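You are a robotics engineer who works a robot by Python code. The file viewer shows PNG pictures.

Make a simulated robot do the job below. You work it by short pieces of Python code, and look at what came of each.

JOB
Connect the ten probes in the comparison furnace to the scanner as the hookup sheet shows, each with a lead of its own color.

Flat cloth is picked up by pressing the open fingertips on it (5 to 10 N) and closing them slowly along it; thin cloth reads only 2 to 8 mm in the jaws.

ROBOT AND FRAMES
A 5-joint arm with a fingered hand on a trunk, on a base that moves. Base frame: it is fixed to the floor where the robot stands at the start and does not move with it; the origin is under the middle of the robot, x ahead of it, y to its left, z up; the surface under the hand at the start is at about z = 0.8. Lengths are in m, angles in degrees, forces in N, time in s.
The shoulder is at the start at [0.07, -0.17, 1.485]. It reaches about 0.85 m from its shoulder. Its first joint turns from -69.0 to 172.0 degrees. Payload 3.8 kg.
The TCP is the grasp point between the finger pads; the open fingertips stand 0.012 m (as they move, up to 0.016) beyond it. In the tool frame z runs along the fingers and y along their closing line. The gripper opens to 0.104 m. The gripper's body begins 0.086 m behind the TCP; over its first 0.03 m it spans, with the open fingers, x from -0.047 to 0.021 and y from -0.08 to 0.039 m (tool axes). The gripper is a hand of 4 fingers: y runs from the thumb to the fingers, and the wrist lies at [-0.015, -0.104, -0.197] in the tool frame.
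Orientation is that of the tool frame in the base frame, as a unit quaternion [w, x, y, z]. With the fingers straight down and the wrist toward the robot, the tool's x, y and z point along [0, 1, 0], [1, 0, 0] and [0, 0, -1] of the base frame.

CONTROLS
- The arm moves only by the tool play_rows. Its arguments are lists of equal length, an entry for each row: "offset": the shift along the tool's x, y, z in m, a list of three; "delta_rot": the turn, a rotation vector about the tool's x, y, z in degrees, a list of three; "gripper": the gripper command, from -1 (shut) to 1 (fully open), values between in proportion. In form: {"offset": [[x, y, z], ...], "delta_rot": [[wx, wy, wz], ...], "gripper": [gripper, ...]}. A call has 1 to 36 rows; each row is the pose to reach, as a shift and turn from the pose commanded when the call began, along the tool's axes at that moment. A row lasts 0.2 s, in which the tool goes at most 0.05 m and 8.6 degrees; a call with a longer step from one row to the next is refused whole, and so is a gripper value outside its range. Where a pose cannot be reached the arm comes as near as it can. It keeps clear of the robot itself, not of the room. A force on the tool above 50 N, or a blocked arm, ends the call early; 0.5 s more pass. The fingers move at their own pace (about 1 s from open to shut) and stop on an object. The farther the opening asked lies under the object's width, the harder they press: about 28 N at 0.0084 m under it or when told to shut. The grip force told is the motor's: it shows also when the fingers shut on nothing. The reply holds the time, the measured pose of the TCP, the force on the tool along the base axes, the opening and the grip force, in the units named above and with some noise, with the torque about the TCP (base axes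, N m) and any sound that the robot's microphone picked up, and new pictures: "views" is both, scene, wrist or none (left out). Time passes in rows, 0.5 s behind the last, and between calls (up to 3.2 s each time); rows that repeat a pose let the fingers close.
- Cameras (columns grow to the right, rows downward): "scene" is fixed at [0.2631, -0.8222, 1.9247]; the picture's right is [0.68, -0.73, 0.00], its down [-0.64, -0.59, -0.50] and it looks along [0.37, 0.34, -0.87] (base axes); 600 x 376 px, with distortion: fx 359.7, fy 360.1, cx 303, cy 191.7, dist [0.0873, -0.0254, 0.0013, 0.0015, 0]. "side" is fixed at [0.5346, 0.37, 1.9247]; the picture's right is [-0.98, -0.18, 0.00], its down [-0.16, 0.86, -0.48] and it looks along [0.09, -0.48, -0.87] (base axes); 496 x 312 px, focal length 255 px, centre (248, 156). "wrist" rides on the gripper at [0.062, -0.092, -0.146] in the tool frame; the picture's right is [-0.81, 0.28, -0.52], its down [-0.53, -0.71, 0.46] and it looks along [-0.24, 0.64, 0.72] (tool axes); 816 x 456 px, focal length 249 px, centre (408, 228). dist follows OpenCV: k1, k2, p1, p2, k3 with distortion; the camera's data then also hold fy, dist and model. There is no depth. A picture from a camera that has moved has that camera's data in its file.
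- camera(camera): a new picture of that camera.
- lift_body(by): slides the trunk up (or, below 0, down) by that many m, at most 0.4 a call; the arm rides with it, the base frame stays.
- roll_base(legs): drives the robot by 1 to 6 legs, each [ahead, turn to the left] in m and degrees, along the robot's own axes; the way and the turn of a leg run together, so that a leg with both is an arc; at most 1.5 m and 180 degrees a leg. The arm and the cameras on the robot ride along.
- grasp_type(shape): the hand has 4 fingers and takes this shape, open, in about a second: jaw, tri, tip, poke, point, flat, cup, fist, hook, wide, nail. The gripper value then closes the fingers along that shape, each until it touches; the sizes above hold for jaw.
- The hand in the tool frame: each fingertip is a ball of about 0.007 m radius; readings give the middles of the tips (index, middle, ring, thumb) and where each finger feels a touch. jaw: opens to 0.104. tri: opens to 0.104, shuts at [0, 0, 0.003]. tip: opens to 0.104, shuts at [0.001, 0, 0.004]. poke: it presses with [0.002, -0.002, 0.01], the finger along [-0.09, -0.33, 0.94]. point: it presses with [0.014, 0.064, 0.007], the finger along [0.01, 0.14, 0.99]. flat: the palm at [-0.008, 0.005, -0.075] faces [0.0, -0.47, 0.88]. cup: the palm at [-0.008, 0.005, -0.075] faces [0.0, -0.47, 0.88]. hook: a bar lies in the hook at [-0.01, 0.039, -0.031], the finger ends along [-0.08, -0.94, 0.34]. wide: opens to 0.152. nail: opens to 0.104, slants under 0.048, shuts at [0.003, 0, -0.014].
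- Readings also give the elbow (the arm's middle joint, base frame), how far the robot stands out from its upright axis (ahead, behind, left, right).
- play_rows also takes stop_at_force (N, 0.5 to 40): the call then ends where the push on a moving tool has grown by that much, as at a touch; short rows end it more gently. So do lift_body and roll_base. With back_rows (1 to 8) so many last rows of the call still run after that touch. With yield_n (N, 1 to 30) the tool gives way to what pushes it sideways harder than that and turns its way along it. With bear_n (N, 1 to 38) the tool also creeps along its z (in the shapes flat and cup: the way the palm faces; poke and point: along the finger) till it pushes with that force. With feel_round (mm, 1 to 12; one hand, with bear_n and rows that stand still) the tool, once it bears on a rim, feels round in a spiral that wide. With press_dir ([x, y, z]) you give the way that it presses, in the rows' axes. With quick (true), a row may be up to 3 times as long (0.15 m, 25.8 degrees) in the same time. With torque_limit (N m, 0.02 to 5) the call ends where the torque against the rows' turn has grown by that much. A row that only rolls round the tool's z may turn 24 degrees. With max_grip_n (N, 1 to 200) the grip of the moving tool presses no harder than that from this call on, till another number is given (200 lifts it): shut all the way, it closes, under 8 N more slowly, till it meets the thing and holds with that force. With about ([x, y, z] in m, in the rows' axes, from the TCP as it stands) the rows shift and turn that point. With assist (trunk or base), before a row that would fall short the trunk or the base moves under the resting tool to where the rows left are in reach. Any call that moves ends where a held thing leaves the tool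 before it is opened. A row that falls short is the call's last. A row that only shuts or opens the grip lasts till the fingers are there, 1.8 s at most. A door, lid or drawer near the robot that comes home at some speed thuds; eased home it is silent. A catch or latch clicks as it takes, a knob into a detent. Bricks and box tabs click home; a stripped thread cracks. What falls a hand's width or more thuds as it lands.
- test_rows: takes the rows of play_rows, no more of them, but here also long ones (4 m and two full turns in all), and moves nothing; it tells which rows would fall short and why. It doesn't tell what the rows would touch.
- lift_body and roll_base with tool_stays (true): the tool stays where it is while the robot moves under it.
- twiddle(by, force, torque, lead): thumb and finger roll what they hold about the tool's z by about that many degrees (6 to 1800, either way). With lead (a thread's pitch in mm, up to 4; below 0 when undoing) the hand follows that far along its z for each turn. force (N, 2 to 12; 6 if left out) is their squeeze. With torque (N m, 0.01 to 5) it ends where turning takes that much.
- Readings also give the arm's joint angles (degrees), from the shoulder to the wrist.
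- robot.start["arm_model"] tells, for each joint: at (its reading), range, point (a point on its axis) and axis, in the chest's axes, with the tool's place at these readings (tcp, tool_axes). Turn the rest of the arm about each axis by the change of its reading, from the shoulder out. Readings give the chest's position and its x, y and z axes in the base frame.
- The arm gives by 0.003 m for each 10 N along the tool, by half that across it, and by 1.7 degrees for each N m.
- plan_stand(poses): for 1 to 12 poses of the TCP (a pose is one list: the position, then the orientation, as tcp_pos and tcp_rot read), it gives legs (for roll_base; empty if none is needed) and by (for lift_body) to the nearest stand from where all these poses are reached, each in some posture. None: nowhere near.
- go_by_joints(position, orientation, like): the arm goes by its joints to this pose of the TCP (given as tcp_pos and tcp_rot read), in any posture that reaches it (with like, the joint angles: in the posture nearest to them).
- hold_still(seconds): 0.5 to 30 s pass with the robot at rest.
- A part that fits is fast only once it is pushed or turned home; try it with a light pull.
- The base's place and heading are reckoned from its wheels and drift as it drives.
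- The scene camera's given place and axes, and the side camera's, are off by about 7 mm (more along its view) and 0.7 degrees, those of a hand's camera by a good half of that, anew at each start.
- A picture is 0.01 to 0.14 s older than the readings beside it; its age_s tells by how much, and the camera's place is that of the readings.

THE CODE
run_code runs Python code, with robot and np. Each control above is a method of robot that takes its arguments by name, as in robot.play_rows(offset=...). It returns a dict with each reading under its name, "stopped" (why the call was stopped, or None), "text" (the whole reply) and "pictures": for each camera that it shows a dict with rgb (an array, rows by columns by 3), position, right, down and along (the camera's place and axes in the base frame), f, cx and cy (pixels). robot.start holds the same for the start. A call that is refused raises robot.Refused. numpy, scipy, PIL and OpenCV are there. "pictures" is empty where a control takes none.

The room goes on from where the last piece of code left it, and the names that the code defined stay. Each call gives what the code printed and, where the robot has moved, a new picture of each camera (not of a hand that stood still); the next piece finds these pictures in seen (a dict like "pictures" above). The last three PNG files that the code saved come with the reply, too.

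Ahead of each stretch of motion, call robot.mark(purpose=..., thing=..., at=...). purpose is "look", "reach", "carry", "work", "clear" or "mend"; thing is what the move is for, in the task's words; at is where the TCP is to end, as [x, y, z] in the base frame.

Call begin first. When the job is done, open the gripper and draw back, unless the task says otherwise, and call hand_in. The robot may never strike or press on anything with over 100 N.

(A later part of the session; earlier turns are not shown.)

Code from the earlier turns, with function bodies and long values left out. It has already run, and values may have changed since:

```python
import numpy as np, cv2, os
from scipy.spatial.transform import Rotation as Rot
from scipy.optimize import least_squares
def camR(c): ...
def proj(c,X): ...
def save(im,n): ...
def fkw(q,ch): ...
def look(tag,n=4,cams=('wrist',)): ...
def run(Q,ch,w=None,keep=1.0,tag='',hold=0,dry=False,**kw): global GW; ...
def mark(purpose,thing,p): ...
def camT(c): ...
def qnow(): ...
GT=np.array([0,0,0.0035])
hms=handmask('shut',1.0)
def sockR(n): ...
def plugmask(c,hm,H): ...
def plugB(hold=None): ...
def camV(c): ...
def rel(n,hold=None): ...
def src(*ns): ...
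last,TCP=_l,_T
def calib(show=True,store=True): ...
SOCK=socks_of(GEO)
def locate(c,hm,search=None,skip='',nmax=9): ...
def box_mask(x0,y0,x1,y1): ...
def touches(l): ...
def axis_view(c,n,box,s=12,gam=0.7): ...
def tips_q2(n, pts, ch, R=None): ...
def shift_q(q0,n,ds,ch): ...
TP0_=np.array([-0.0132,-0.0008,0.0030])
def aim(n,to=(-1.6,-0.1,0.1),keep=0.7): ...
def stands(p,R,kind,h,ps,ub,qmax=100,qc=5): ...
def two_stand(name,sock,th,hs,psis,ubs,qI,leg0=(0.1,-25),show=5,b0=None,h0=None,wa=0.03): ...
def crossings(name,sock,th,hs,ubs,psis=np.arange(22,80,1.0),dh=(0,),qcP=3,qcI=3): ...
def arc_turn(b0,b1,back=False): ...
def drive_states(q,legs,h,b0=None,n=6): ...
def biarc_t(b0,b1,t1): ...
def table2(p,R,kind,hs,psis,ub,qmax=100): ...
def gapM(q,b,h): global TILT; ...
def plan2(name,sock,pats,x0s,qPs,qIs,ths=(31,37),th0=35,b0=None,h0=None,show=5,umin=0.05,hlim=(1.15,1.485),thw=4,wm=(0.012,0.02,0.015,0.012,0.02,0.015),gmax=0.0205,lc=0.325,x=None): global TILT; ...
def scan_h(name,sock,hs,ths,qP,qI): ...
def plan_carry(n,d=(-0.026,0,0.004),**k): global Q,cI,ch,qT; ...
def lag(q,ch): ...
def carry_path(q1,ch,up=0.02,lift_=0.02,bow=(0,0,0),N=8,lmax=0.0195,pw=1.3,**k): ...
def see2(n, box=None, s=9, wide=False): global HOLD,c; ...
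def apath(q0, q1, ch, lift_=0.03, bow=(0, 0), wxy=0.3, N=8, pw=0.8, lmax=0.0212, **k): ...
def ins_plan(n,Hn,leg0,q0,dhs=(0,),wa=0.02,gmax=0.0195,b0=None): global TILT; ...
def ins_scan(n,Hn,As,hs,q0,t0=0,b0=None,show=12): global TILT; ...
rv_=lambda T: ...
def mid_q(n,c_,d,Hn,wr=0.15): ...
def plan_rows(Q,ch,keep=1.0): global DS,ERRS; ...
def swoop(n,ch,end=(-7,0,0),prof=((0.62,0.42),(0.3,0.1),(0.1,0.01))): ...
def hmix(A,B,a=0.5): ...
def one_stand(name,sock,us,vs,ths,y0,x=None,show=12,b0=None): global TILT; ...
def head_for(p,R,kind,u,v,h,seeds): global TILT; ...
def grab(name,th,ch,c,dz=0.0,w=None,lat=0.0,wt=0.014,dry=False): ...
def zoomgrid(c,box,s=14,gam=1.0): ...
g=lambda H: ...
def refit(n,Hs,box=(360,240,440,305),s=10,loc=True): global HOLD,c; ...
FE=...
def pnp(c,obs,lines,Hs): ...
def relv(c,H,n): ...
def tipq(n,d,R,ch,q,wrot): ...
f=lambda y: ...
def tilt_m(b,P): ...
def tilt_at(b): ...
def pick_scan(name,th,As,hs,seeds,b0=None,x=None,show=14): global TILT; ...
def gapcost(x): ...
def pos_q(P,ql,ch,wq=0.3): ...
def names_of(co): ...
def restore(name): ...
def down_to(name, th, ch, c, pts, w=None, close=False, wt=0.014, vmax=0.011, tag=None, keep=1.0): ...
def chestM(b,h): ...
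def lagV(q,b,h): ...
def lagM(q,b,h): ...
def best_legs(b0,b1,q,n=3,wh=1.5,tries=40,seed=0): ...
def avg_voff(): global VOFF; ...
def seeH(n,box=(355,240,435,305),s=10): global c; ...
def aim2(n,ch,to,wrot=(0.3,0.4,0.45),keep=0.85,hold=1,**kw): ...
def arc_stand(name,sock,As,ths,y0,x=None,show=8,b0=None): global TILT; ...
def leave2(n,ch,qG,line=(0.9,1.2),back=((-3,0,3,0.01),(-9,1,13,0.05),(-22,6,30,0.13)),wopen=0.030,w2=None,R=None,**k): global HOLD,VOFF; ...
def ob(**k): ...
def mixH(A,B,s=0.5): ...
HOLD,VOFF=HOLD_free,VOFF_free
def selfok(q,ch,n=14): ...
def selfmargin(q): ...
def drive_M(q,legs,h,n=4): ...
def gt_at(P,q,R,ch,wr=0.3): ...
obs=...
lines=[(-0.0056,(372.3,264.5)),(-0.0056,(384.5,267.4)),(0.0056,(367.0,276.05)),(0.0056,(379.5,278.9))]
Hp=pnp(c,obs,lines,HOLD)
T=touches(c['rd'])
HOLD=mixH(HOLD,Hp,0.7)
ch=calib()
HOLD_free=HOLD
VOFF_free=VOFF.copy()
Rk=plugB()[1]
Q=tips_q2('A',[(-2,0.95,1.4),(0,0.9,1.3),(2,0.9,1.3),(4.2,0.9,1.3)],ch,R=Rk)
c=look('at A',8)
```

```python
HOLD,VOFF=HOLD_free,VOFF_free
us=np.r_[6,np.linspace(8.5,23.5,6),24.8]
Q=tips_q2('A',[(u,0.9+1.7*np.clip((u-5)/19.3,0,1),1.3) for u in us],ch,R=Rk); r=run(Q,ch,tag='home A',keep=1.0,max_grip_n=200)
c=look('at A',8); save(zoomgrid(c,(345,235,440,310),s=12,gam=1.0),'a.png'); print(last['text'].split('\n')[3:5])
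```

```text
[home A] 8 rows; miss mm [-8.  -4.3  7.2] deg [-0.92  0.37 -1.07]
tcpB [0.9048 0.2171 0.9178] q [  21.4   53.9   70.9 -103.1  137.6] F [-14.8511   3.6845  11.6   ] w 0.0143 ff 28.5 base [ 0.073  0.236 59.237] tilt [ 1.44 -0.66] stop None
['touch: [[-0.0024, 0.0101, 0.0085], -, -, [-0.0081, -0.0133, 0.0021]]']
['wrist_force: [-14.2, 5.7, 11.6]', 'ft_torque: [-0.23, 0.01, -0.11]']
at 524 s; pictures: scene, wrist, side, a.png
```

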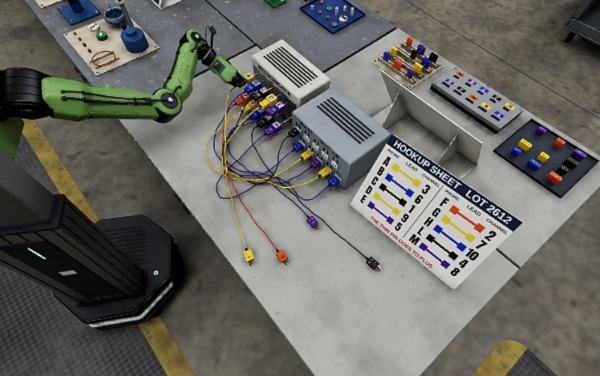

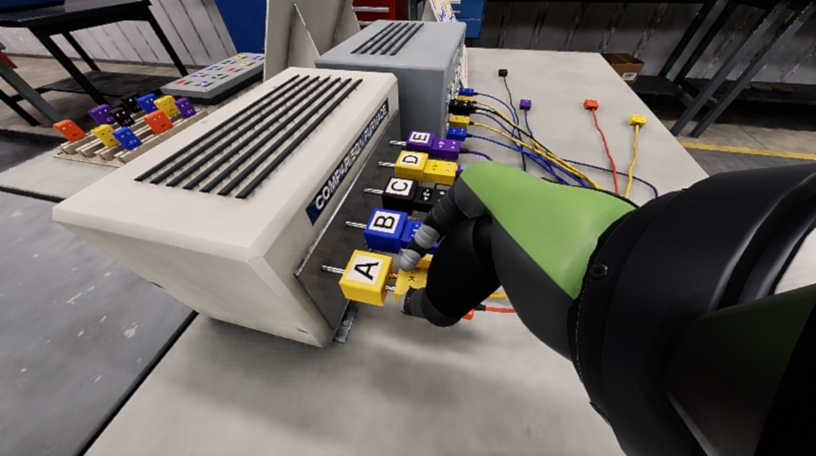

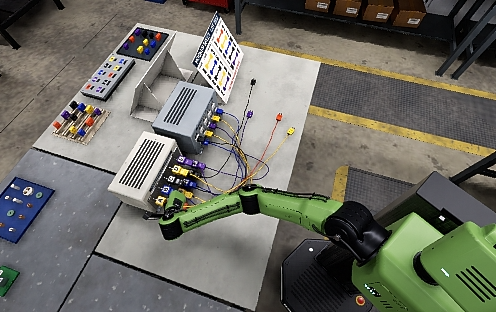

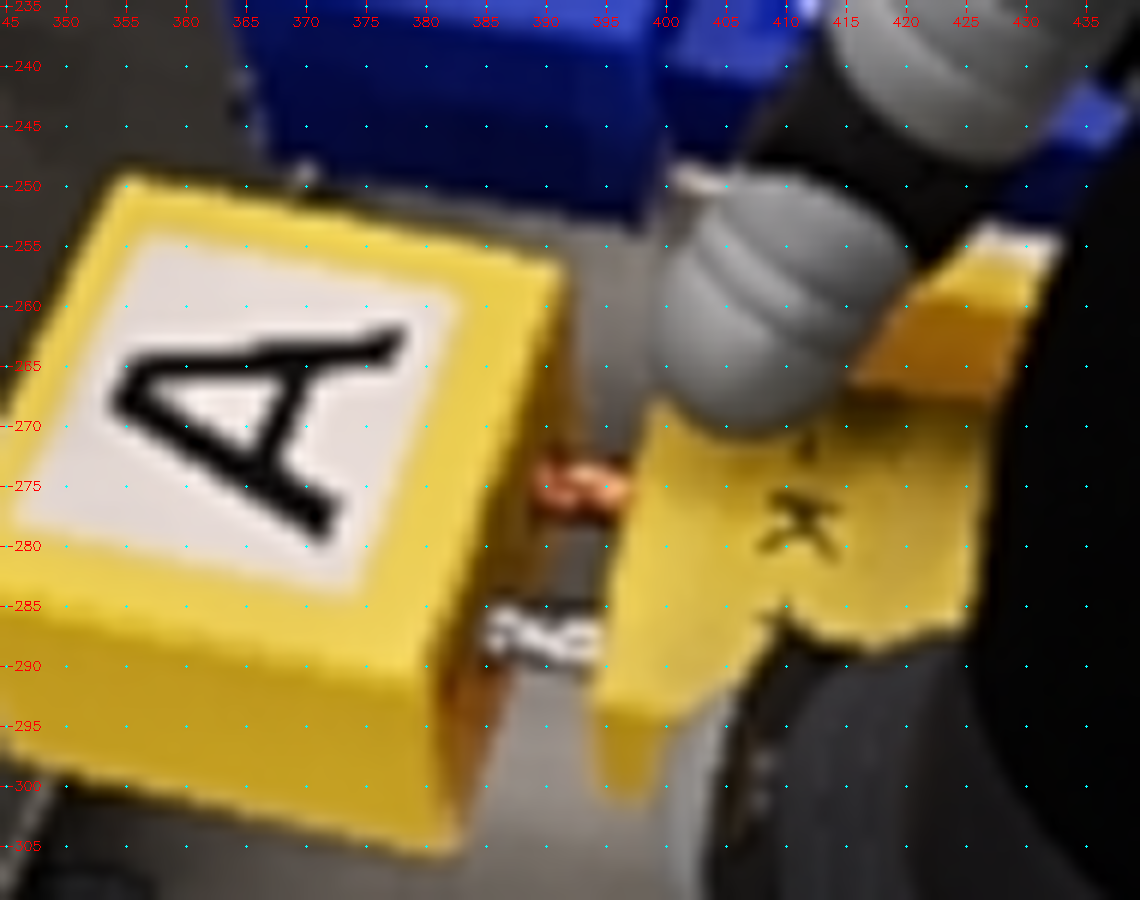

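```python
hm_=hms*(1-box_mask(386,245,440,310)); locate(c,hm_,nmax=8)
obs=ob(far=(398.7,267.8,0.5),near=(393.7,293.3,0.4),bot=(394.7,300.9,0.5),minus=(411.8,272.0,0.5))
lines=[(-0.0056,(389.9,274.75)),(-0.0056,(396.6,275.1)),(0.0056,(386.2,287.0)),(0.0056,(393.7,288.0))]
Hj=pnp(c,obs,lines,HOLD); relv(c,Hj,'A'); relv(c,HOLD,'A'); print(last['fingertips'])
save(axis_view(c,'A',(345,240,440,315),9),'a.png'); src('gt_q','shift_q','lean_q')
```

```text
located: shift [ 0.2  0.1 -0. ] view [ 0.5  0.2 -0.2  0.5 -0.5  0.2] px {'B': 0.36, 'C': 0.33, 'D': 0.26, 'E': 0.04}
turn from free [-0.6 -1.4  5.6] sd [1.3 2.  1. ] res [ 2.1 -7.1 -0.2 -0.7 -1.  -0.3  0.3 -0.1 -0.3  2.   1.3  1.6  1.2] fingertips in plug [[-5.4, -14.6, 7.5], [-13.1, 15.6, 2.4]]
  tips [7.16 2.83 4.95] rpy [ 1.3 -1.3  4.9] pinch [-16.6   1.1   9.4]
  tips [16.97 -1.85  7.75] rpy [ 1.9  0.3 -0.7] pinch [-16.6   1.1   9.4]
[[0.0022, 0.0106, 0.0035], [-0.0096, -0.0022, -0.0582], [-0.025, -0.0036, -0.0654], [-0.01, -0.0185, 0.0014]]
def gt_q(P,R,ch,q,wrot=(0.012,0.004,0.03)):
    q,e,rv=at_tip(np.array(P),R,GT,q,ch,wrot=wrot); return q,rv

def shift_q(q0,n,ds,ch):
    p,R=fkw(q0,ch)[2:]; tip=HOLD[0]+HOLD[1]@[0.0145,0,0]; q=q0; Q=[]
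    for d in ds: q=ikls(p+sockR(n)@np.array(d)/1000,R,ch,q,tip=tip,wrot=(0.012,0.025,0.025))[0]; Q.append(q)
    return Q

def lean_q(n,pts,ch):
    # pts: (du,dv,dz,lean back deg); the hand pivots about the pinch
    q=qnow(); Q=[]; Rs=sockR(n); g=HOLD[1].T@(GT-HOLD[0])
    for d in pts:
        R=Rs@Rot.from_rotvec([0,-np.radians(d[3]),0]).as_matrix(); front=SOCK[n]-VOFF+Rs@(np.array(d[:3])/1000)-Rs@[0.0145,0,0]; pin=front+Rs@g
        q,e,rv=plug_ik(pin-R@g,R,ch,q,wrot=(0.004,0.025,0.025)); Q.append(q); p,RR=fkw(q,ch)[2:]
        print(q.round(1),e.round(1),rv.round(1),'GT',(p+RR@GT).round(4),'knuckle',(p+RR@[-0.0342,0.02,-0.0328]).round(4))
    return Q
at 524 s; pictures: a.png
```

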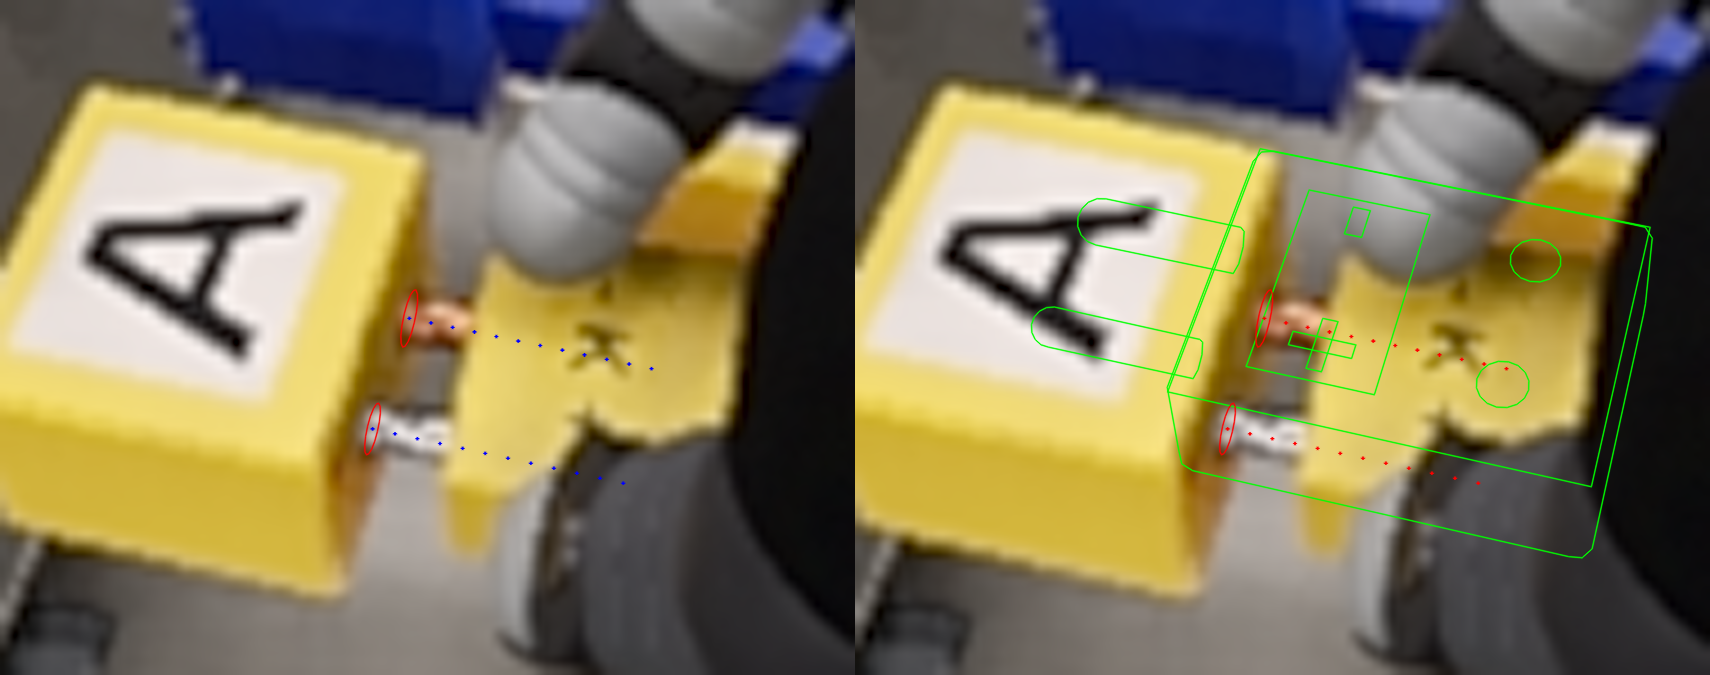

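```python
HOLD,VOFF=HOLD_free,VOFF_free
Q=tips_q2('A',[(19,1.2,3.8),(13,0,5.8),(13,0,5.8),(10.5,0.4,4),(8.8,0.8,0.5),(8.2,0.9,-2.0)],ch,R=Rk)
mark('mend','yellow lead, plug in probe A',fkw(Q[-1],ch)[2]); r=run(Q,ch,w=[0,0,0.032,0.032,0.032,0.032],tag='unload A',keep=1.0,hold=1)
c=look('at A',8); locate(c,hms*(1-box_mask(375,235,440,320)),nmax=8); relv(c,HOLD,'A'); save(axis_view(c,'A',(345,230,440,315),9),'a.png'); save(zoomgrid(c,(355,235,435,310),s=15,gam=1.1),'b.png'); print(last['fingertips'])
```

```text
[unload A] 7 rows; miss mm [ 1.4 -1.1  1.7] deg [ 0.13 -0.17 -0.18]
tcpB [0.8976 0.219  0.9091] q [  18.3   53.7   75.1 -104.9  139.5] F [0.  0.  0.1] w 0.0331 ff 0.1 base [ 0.073  0.236 59.229] tilt [ 1.73 -0.73] stop None
located: shift [-0.1  0.1 -0. ] view [-0.1  0.2  0.  -0.1  0.1 -0.4] px {'B': 0.71, 'C': 0.3, 'D': 0.37, 'E': 0.24}
  tips [ 8.82  0.04 -0.45] rpy [ 1.3 -0.3 -0. ] pinch [-20.6  -1.1   2.4]
[[0.0007, 0.0233, 0.0038], [-0.0084, -0.0039, -0.0482], [-0.0248, -0.0072, -0.0566], [0.0004, -0.0239, 0.0033]]
at 526 s; pictures: scene, wrist, side, a.png, b.png
```

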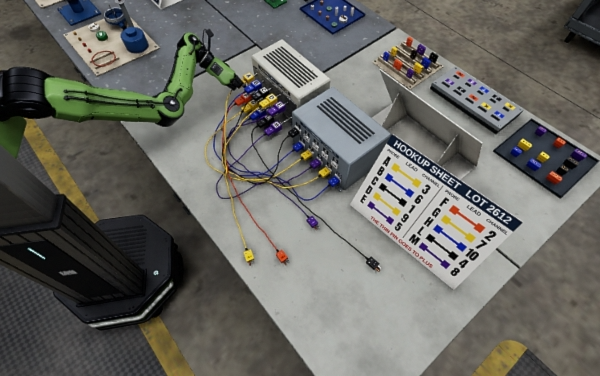

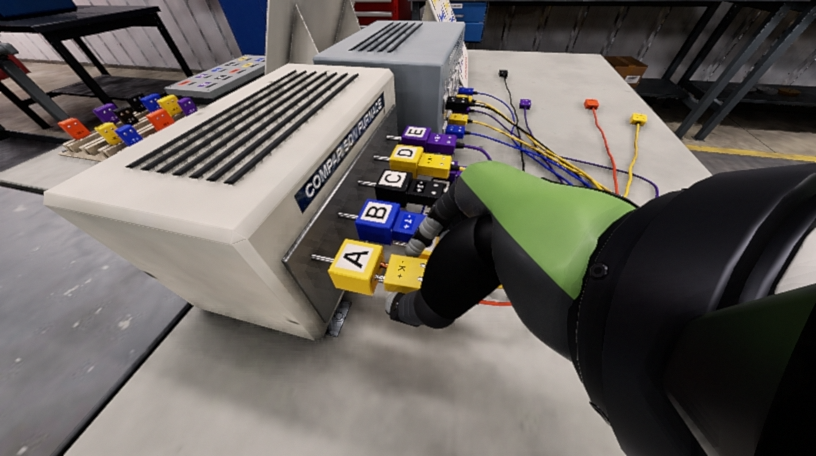

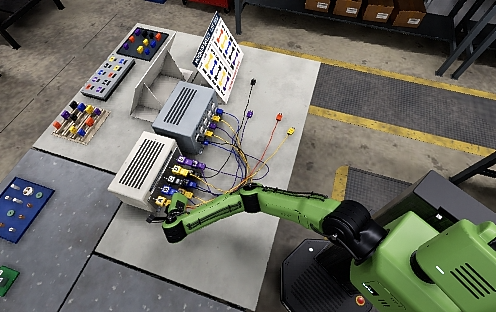

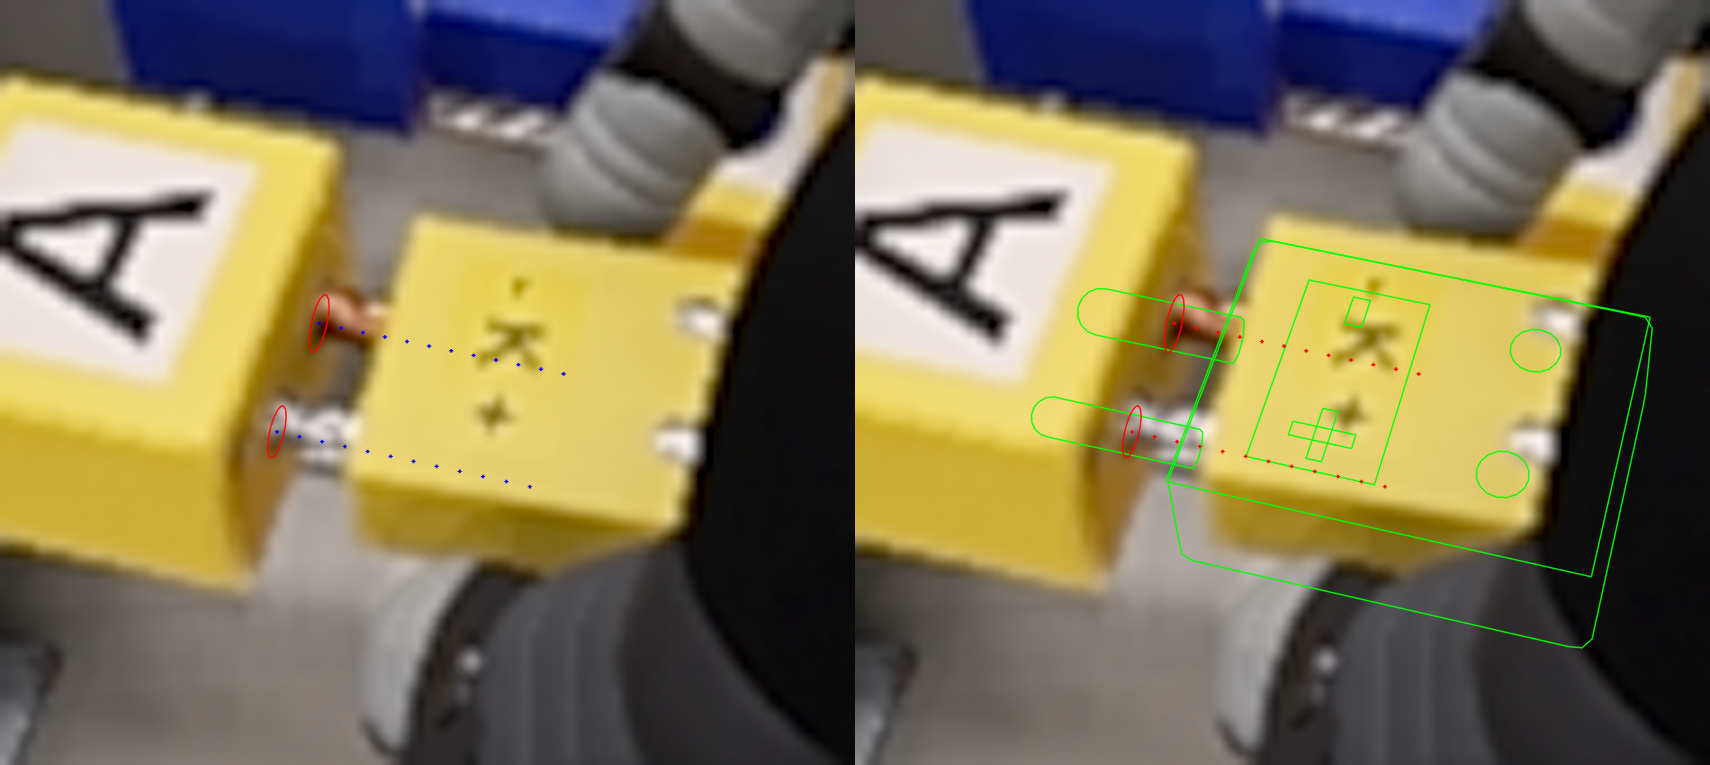

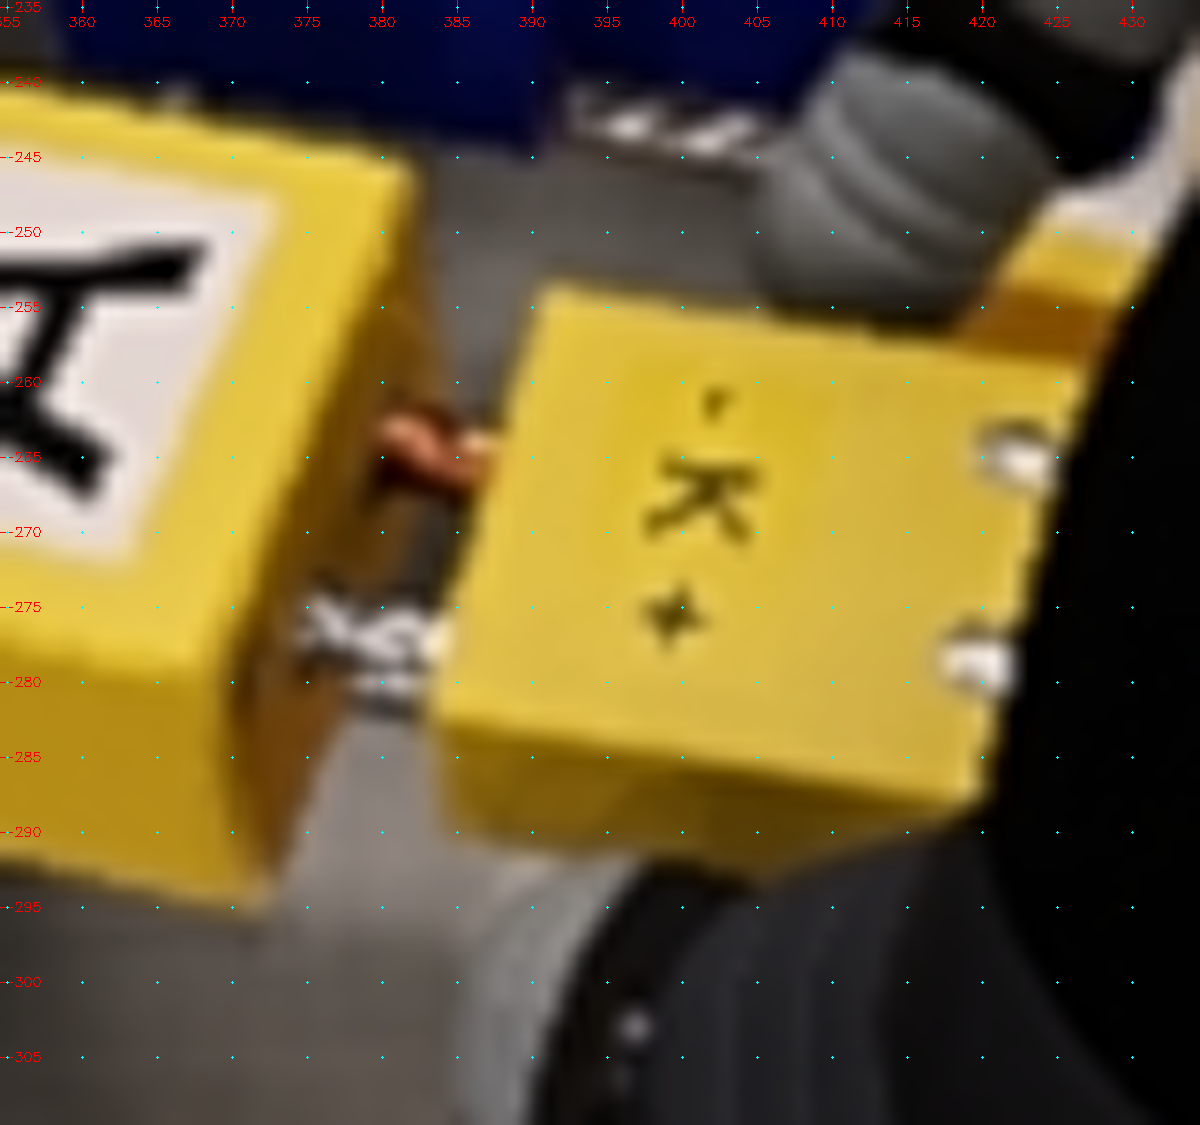

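```python
def pnp_sock(c,n,obs,lines,hole=(0.85,1.2),sdh=0.4):
    cv_=camV(c); Rs=sockR(n)
    def pose(y): R=Rs@Rot.from_rotvec(np.radians(y[3:])).as_matrix(); P=SOCK[n]+Rs@np.r_[0,y[1:3]]/1000; return P-R@[0.0145-y[0]/1000,0,0],R
    def f(y):
        p,R=pose(y); r=[(proj(cv_,p+R@FE[k])-uv)/sd for k,(uv,sd) in obs.items()]
        for yy,uv in lines:
            a,b=proj(cv_,p+R@[0,yy,0]),proj(cv_,p+R@[0.014,yy,0]); d=(b-a)/np.linalg.norm(b-a); r.append([(d[0]*(uv[1]-a[1])-d[1]*(uv[0]-a[0]))/0.4])
        return np.concatenate(r+[(y[1:3]-hole)/sdh])
    s=least_squares(f,np.r_[7.,hole,0,0,0]); print('depth,v,z',s.x[:3].round(2),'rpy',s.x[3:].round(1),'sd',np.sqrt(np.diag(np.linalg.inv(s.jac.T@s.jac))).round(1),'res',s.fun.round(1)); return pose(s.x)
obs=ob(far=(390.8,253.4,0.4),near=(383.0,282.0,0.4),bot=(384.4,290.2,0.6),minus=(402.2,261.3,0.3),plus=(399.4,275.6,0.3),s1=(422.3,264.8,0.4),s2=(419.7,278.5,0.4))
lines=[(-0.0056,(380.8,264.2)),(-0.0056,(386.5,265.4)),(0.0056,(375.8,276.0)),(0.0056,(383.2,277.2))]
for hole in ((0.85,1.2),(0,0)):
    p_,R_=pnp_sock(c,'A',obs,lines,hole)
    cv_=camV(c); ct=camT(c); Rb=camR(cv_).T@camR(ct); toV=lambda t:cv_['position']+Rb@(np.array(t)-ct['position'])
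    print('GT in plug',((toV(GT)-p_)@R_*1000).round(1),'GT from socket',((toV(GT)-SOCK['A'])@sockR('A')*1000).round(1),'tips',[((toV(t)-p_)@R_*1000).round(1).tolist() for t in np.array(last['fingertips'])[[0,3]]])
p_,R_=pnp_sock(c,'A',obs,lines,sdh=5); print(GT)
```

```text
depth,v,z [ 7.39 -0.28  1.79] rpy [-0.5  0.2  3.8] sd [0.2 0.2 0.3 1.1 1.3 0.7] res [-0.5  1.3 -1.  -0.2 -0.1 -0.3  0.   0.6  0.2 -0.3  0.4 -0.7  0.7  0.2  0.2 -0.8  1.2  1.  -2.8  1.5]
GT in plug [-14.    0.3   0.2] GT from socket [-21.1  -1.4   2.1] tips [[-15.5, -23.0, 0.2], [-11.6, 24.1, 0.8]]
depth,v,z [ 7.63 -1.02  0.62] rpy [-0.9  0.3  3.8] sd [0.2 0.2 0.3 1.1 1.4 0.7] res [-0.3  1.5 -0.6 -0.2  0.2 -0.6  0.   0.7  0.2 -0.3  0.  -0.7  0.4  0.2  0.1 -0.8  1.1  0.9 -2.5  1.5]
GT in plug [-14.2   1.    1.4] GT from socket [-21.1  -1.4   2.1] tips [[-15.7, -22.2, 1.2], [-11.8, 24.8, 2.1]]
depth,v,z [ 7.68 -1.13  0.69] rpy [-1.2 -0.1  3.7] sd [0.4 0.8 1.3 1.2 1.4 0.7] res [-0.3  1.1 -0.6 -0.3  0.  -0.8  0.1  0.6  0.2 -0.4  0.1 -0.6  0.4  0.4 -0.3 -1.2  0.7  0.5 -0.4 -0.1]
[0.     0.     0.0035]
at 526 s; pictures: none, as the robot has not moved
```

```python
ch=calib(); q0=qnow()
Q=shift_q(q0,'A',[(-1.0,0.2,-0.3),(-1.0,0.2,-0.3),(-0.8,0.8,-0.3)],ch)
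mark('mend','yellow lead, plug in probe A',fkw(Q[-1],ch)[2]); r=run(Q,ch,w=[0.032,0,0],tag='regrip A',keep=1.0)
c=look('at A',8); locate(c,hms*(1-box_mask(381,235,440,320)),nmax=8); save(zoomgrid(c,(355,235,435,310),s=15,gam=1.1),'b.png'); print(last['fingertips'],last['ft_torque'])
```

```text
calib dp [ 2.7 -2.9 -6.3] dr [-0.1  0.5 -0.2] err 3.0 bias [-3.7  0.4  9.8 -7.8  3.2]
[regrip A] 3 rows; miss mm [ 0.1  0.9 -0.5] deg [-0.06  0.25 -0.09]
tcpB [0.8969 0.2207 0.9083] q [  18.3   53.6   75.1 -105.   139.5] F [ 0.7924  0.11   -0.8   ] w 0.0153 ff 28.0 base [ 0.073  0.237 59.203] tilt [ 1.74 -0.74] stop None
['touch: [[-0.0002, 0.0129, 0.0037], -, -, [0.0004, -0.0126, 0.0031]]']
located: shift [-0.  -0.1  0. ] view [-0.4 -0.2  0.2 -0.7  0.4  0.1] px {'A': 0.08, 'B': 0.61, 'C': 0.36, 'D': 0.18}
[[0.0003, 0.0154, 0.0047], [-0.008, -0.0032, -0.0566], [-0.0252, -0.006, -0.0645], [-0.0006, -0.0168, 0.0034]] [-0.01, -0.01, -0.02]
at 528 s; pictures: scene, wrist, side, b.png
```

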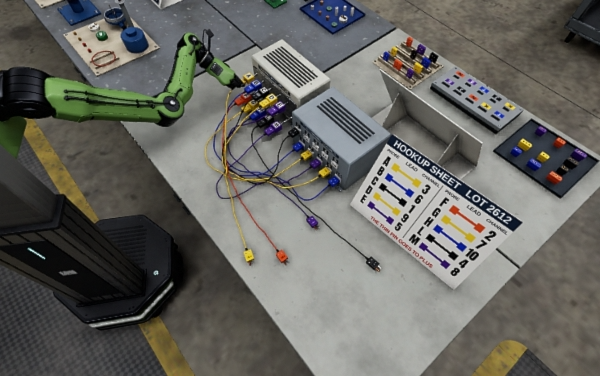

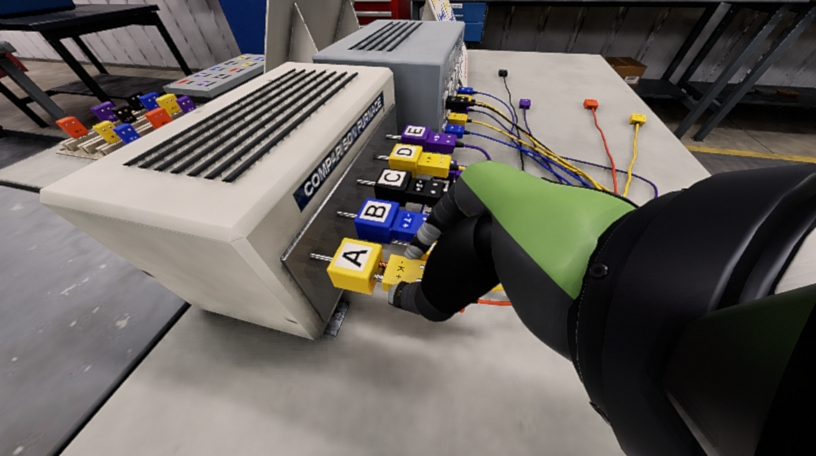

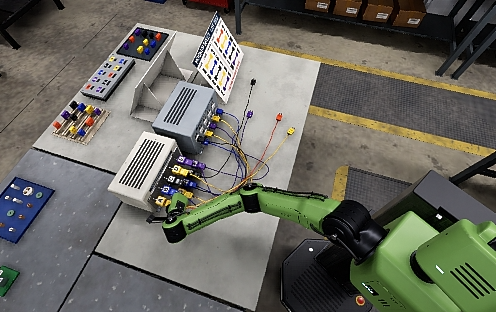

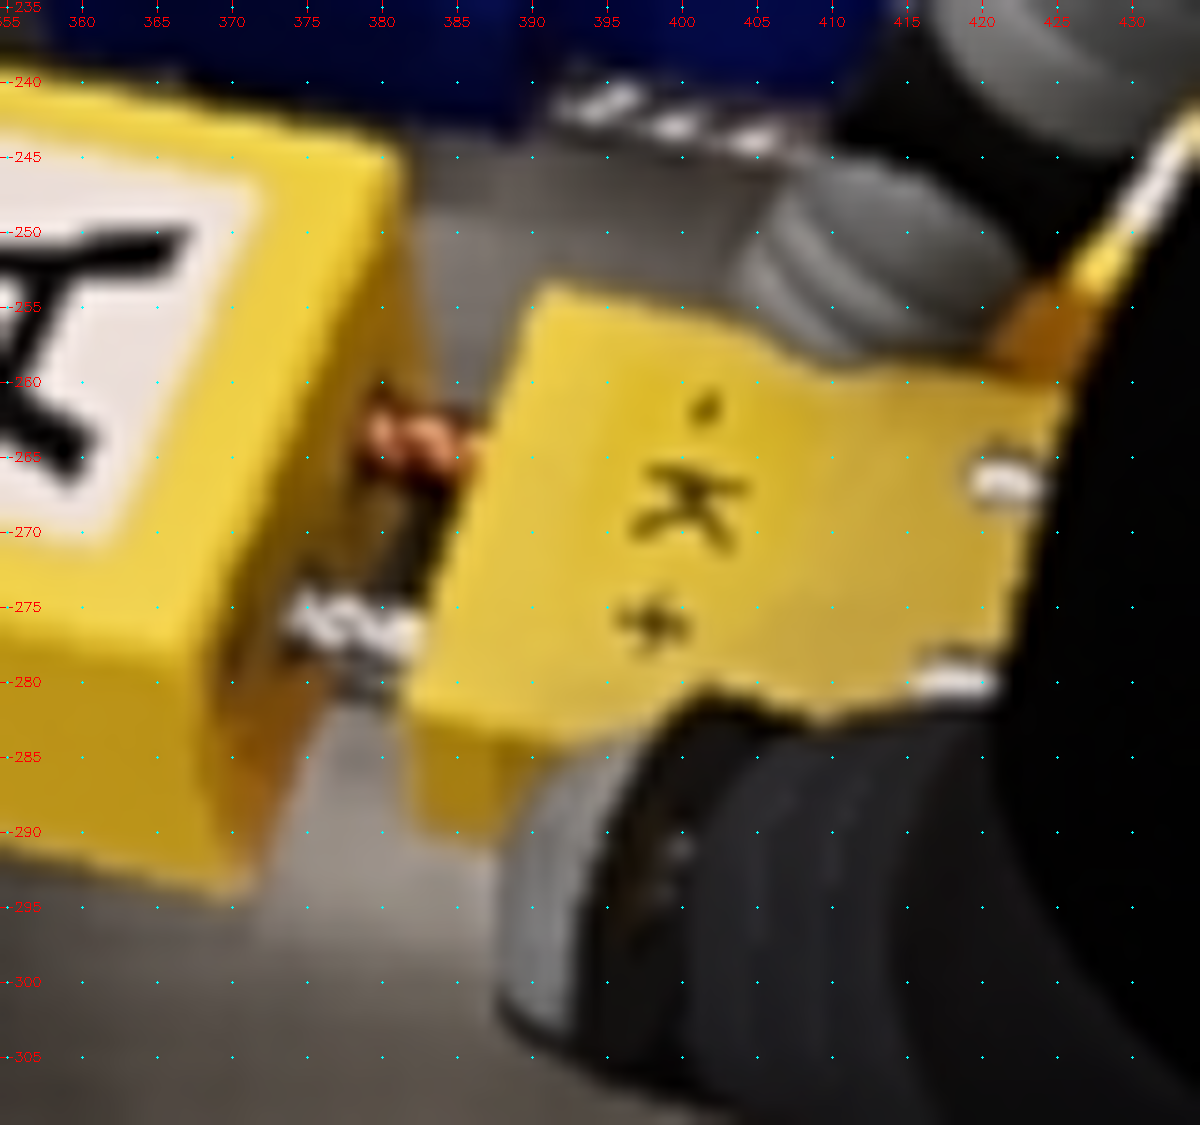

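```python
obs=ob(far=(390.5,253.2,0.4),near=(381.2,281.3,0.4),bot=(382.6,289.8,0.6),minus=(401.6,261.7,0.3),plus=(398.0,276.0,0.3),s1=(421.6,266.5,0.4),s2=(418.3,279.8,0.5))
lines=[(-0.0056,(380.2,263.4)),(-0.0056,(385.3,264.6)),(0.0056,(375.0,275.6)),(0.0056,(381.5,277.1))]
for hole,sd in (((0,0.8),0.4),((0,0),5)):
    p_,R_=pnp_sock(c,'A',obs,lines,hole,sd)
    cv_=camV(c); ct=camT(c); Rb=camR(cv_).T@camR(ct); toV=lambda t:cv_['position']+Rb@(np.array(t)-ct['position'])
    print('GT in plug',((toV(GT)-p_)@R_*1000).round(1),'GT from socket',((toV(GT)-SOCK['A'])@sockR('A')*1000).round(1),'touch',[((toV(t)-p_)@R_*1000).round(1).tolist() for t in touches(c['rd'])])
```

```text
depth,v,z [ 7.32 -0.06  0.87] rpy [-1.  -1.1  1.2] sd [0.2 0.2 0.3 1.1 1.4 0.7] res [-0.1  1.2 -0.5  0.4 -0.3 -0.8  0.   0.7  0.3 -0.3  0.  -1.1  0.1  0.6  0.1 -0.4 -0.1 -0.5 -0.1  0.2]
GT in plug [-15.    0.2   1.1] GT from socket [-22.2  -0.3   1.6] touch [[-15.7, -12.7, 0.6], [-14.2, 12.7, 1.9]]
depth,v,z [7.25 0.17 1.27] rpy [-0.9 -1.2  1.2] sd [0.4 0.8 1.4 1.2 1.4 0.7] res [-0.1  1.1 -0.6  0.4 -0.4 -0.7  0.1  0.7  0.3 -0.3  0.2 -1.1  0.2  0.7  0.1 -0.4 -0.1 -0.4  0.   0.3]
GT in plug [-14.9  -0.1   0.7] GT from socket [-22.2  -0.3   1.6] touch [[-15.6, -12.9, 0.3], [-14.2, 12.5, 1.5]]
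at 528 s; pictures: none, as the robot has not moved
```

```python
ch=calib(); q0=qnow()
Q=shift_q(q0,'A',[(u,0.3+1.9*u/17,0) for u in (2,4.8,7.6,10.4,13.2,15.7,17)],ch)
mark('work','yellow lead, plug into probe A',fkw(Q[-1],ch)[2]); r=run(Q,ch,tag='home A b',keep=1.0)
c=look('at A',8); save(zoomgrid(c,(345,235,440,310),s=12,gam=1.0),'a.png'); print(last['text'].split('\n')[3:5])
```

```text
calib dp [ 3.6 -3.  -5.3] dr [ 0.   0.2 -0.1] err 3.0 bias [-3.6  0.3  9.8 -8.   3.1]
[home A b] 7 rows; miss mm [-9.8 -1.5  2.2] deg [-0.56  0.47 -0.49]
tcpB [0.904  0.221  0.9104] q [  21.3   53.2   70.8 -102.7  137.9] F [-19.8176  -1.2461   4.7   ] w 0.016 ff 27.6 base [ 0.073  0.236 59.23 ] tilt [ 1.5  -0.74] stop None
['touch: [[0.0002, 0.0128, 0.0044], -, -, [-0.0041, -0.0105, 0.0024]]']
['wrist_force: [-19.8, 1.5, 4.7]', 'ft_torque: [0.04, 0.03, -0.13]']
at 530 s; pictures: scene, wrist, side, a.png
```

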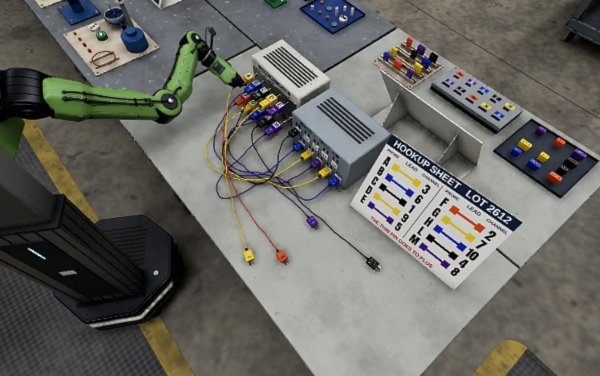

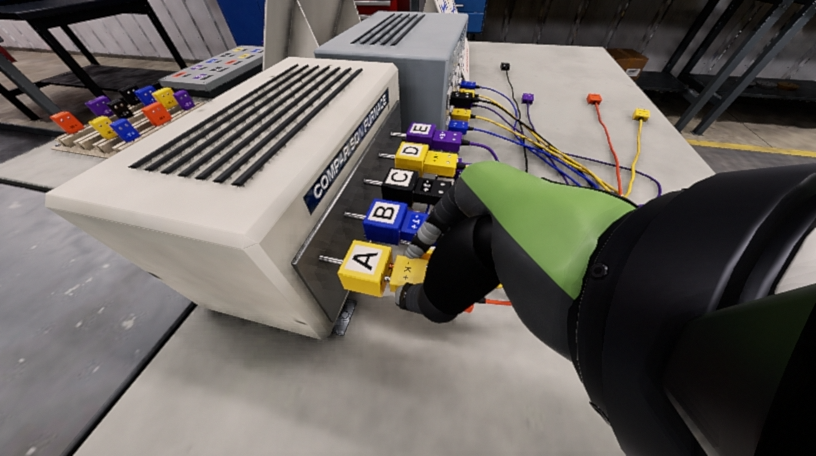

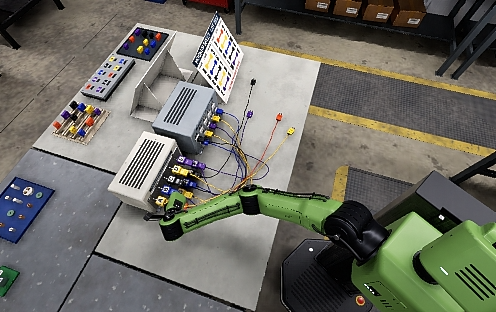

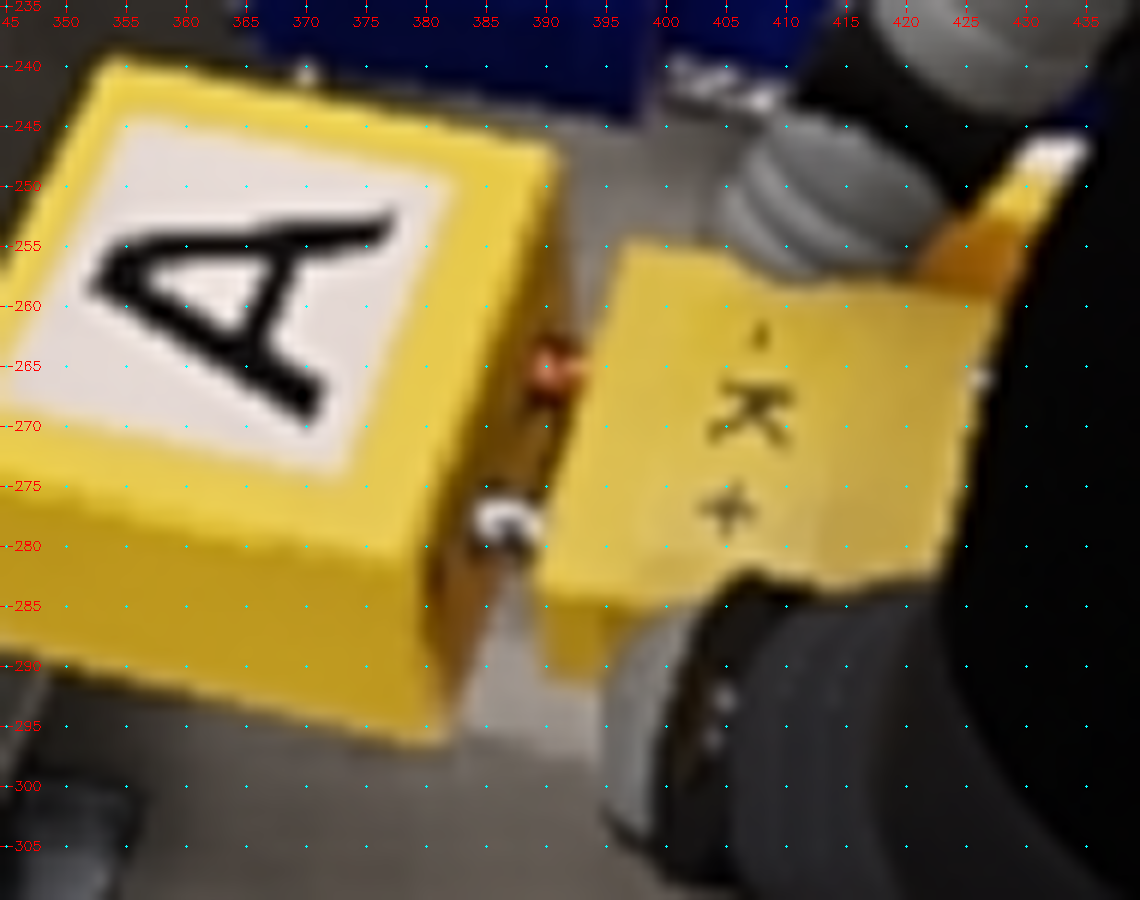

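```python
Q=shift_q(q0,'A',[(17.2,3.6,0.4),(17.8,5,0.8),(18.8,6,1.0),(20,6.3,1.0)],ch)
r=run(Q,ch,tag='home A c',keep=1.0)
c=look('at A',8); save(zoomgrid(c,(345,235,440,310),s=12,gam=1.0),'a.png'); print(last['text'].split('\n')[3:5])
```

```text
[home A c] 4 rows; miss mm [-7.6 -3.8  0.1] deg [-0.49  0.52 -0.95]
tcpB [0.9092 0.2226 0.9094] q [  22.6   52.9   69.3 -101.9  137.7] F [-15.1773  -4.8403   3.4   ] w 0.0164 ff 27.9 base [ 0.073  0.236 59.23 ] tilt [ 1.52 -0.74] stop None
['touch: [[-0.0004, 0.0152, 0.0041], -, -, [-0.0042, -0.0107, 0.0016]]', 'heard: snap']
['wrist_force: [-15.7, -2.7, 3.4]', 'ft_torque: [-0.1, 0.07, -0.2]']
at 531 s; pictures: scene, wrist, side, a.png
```

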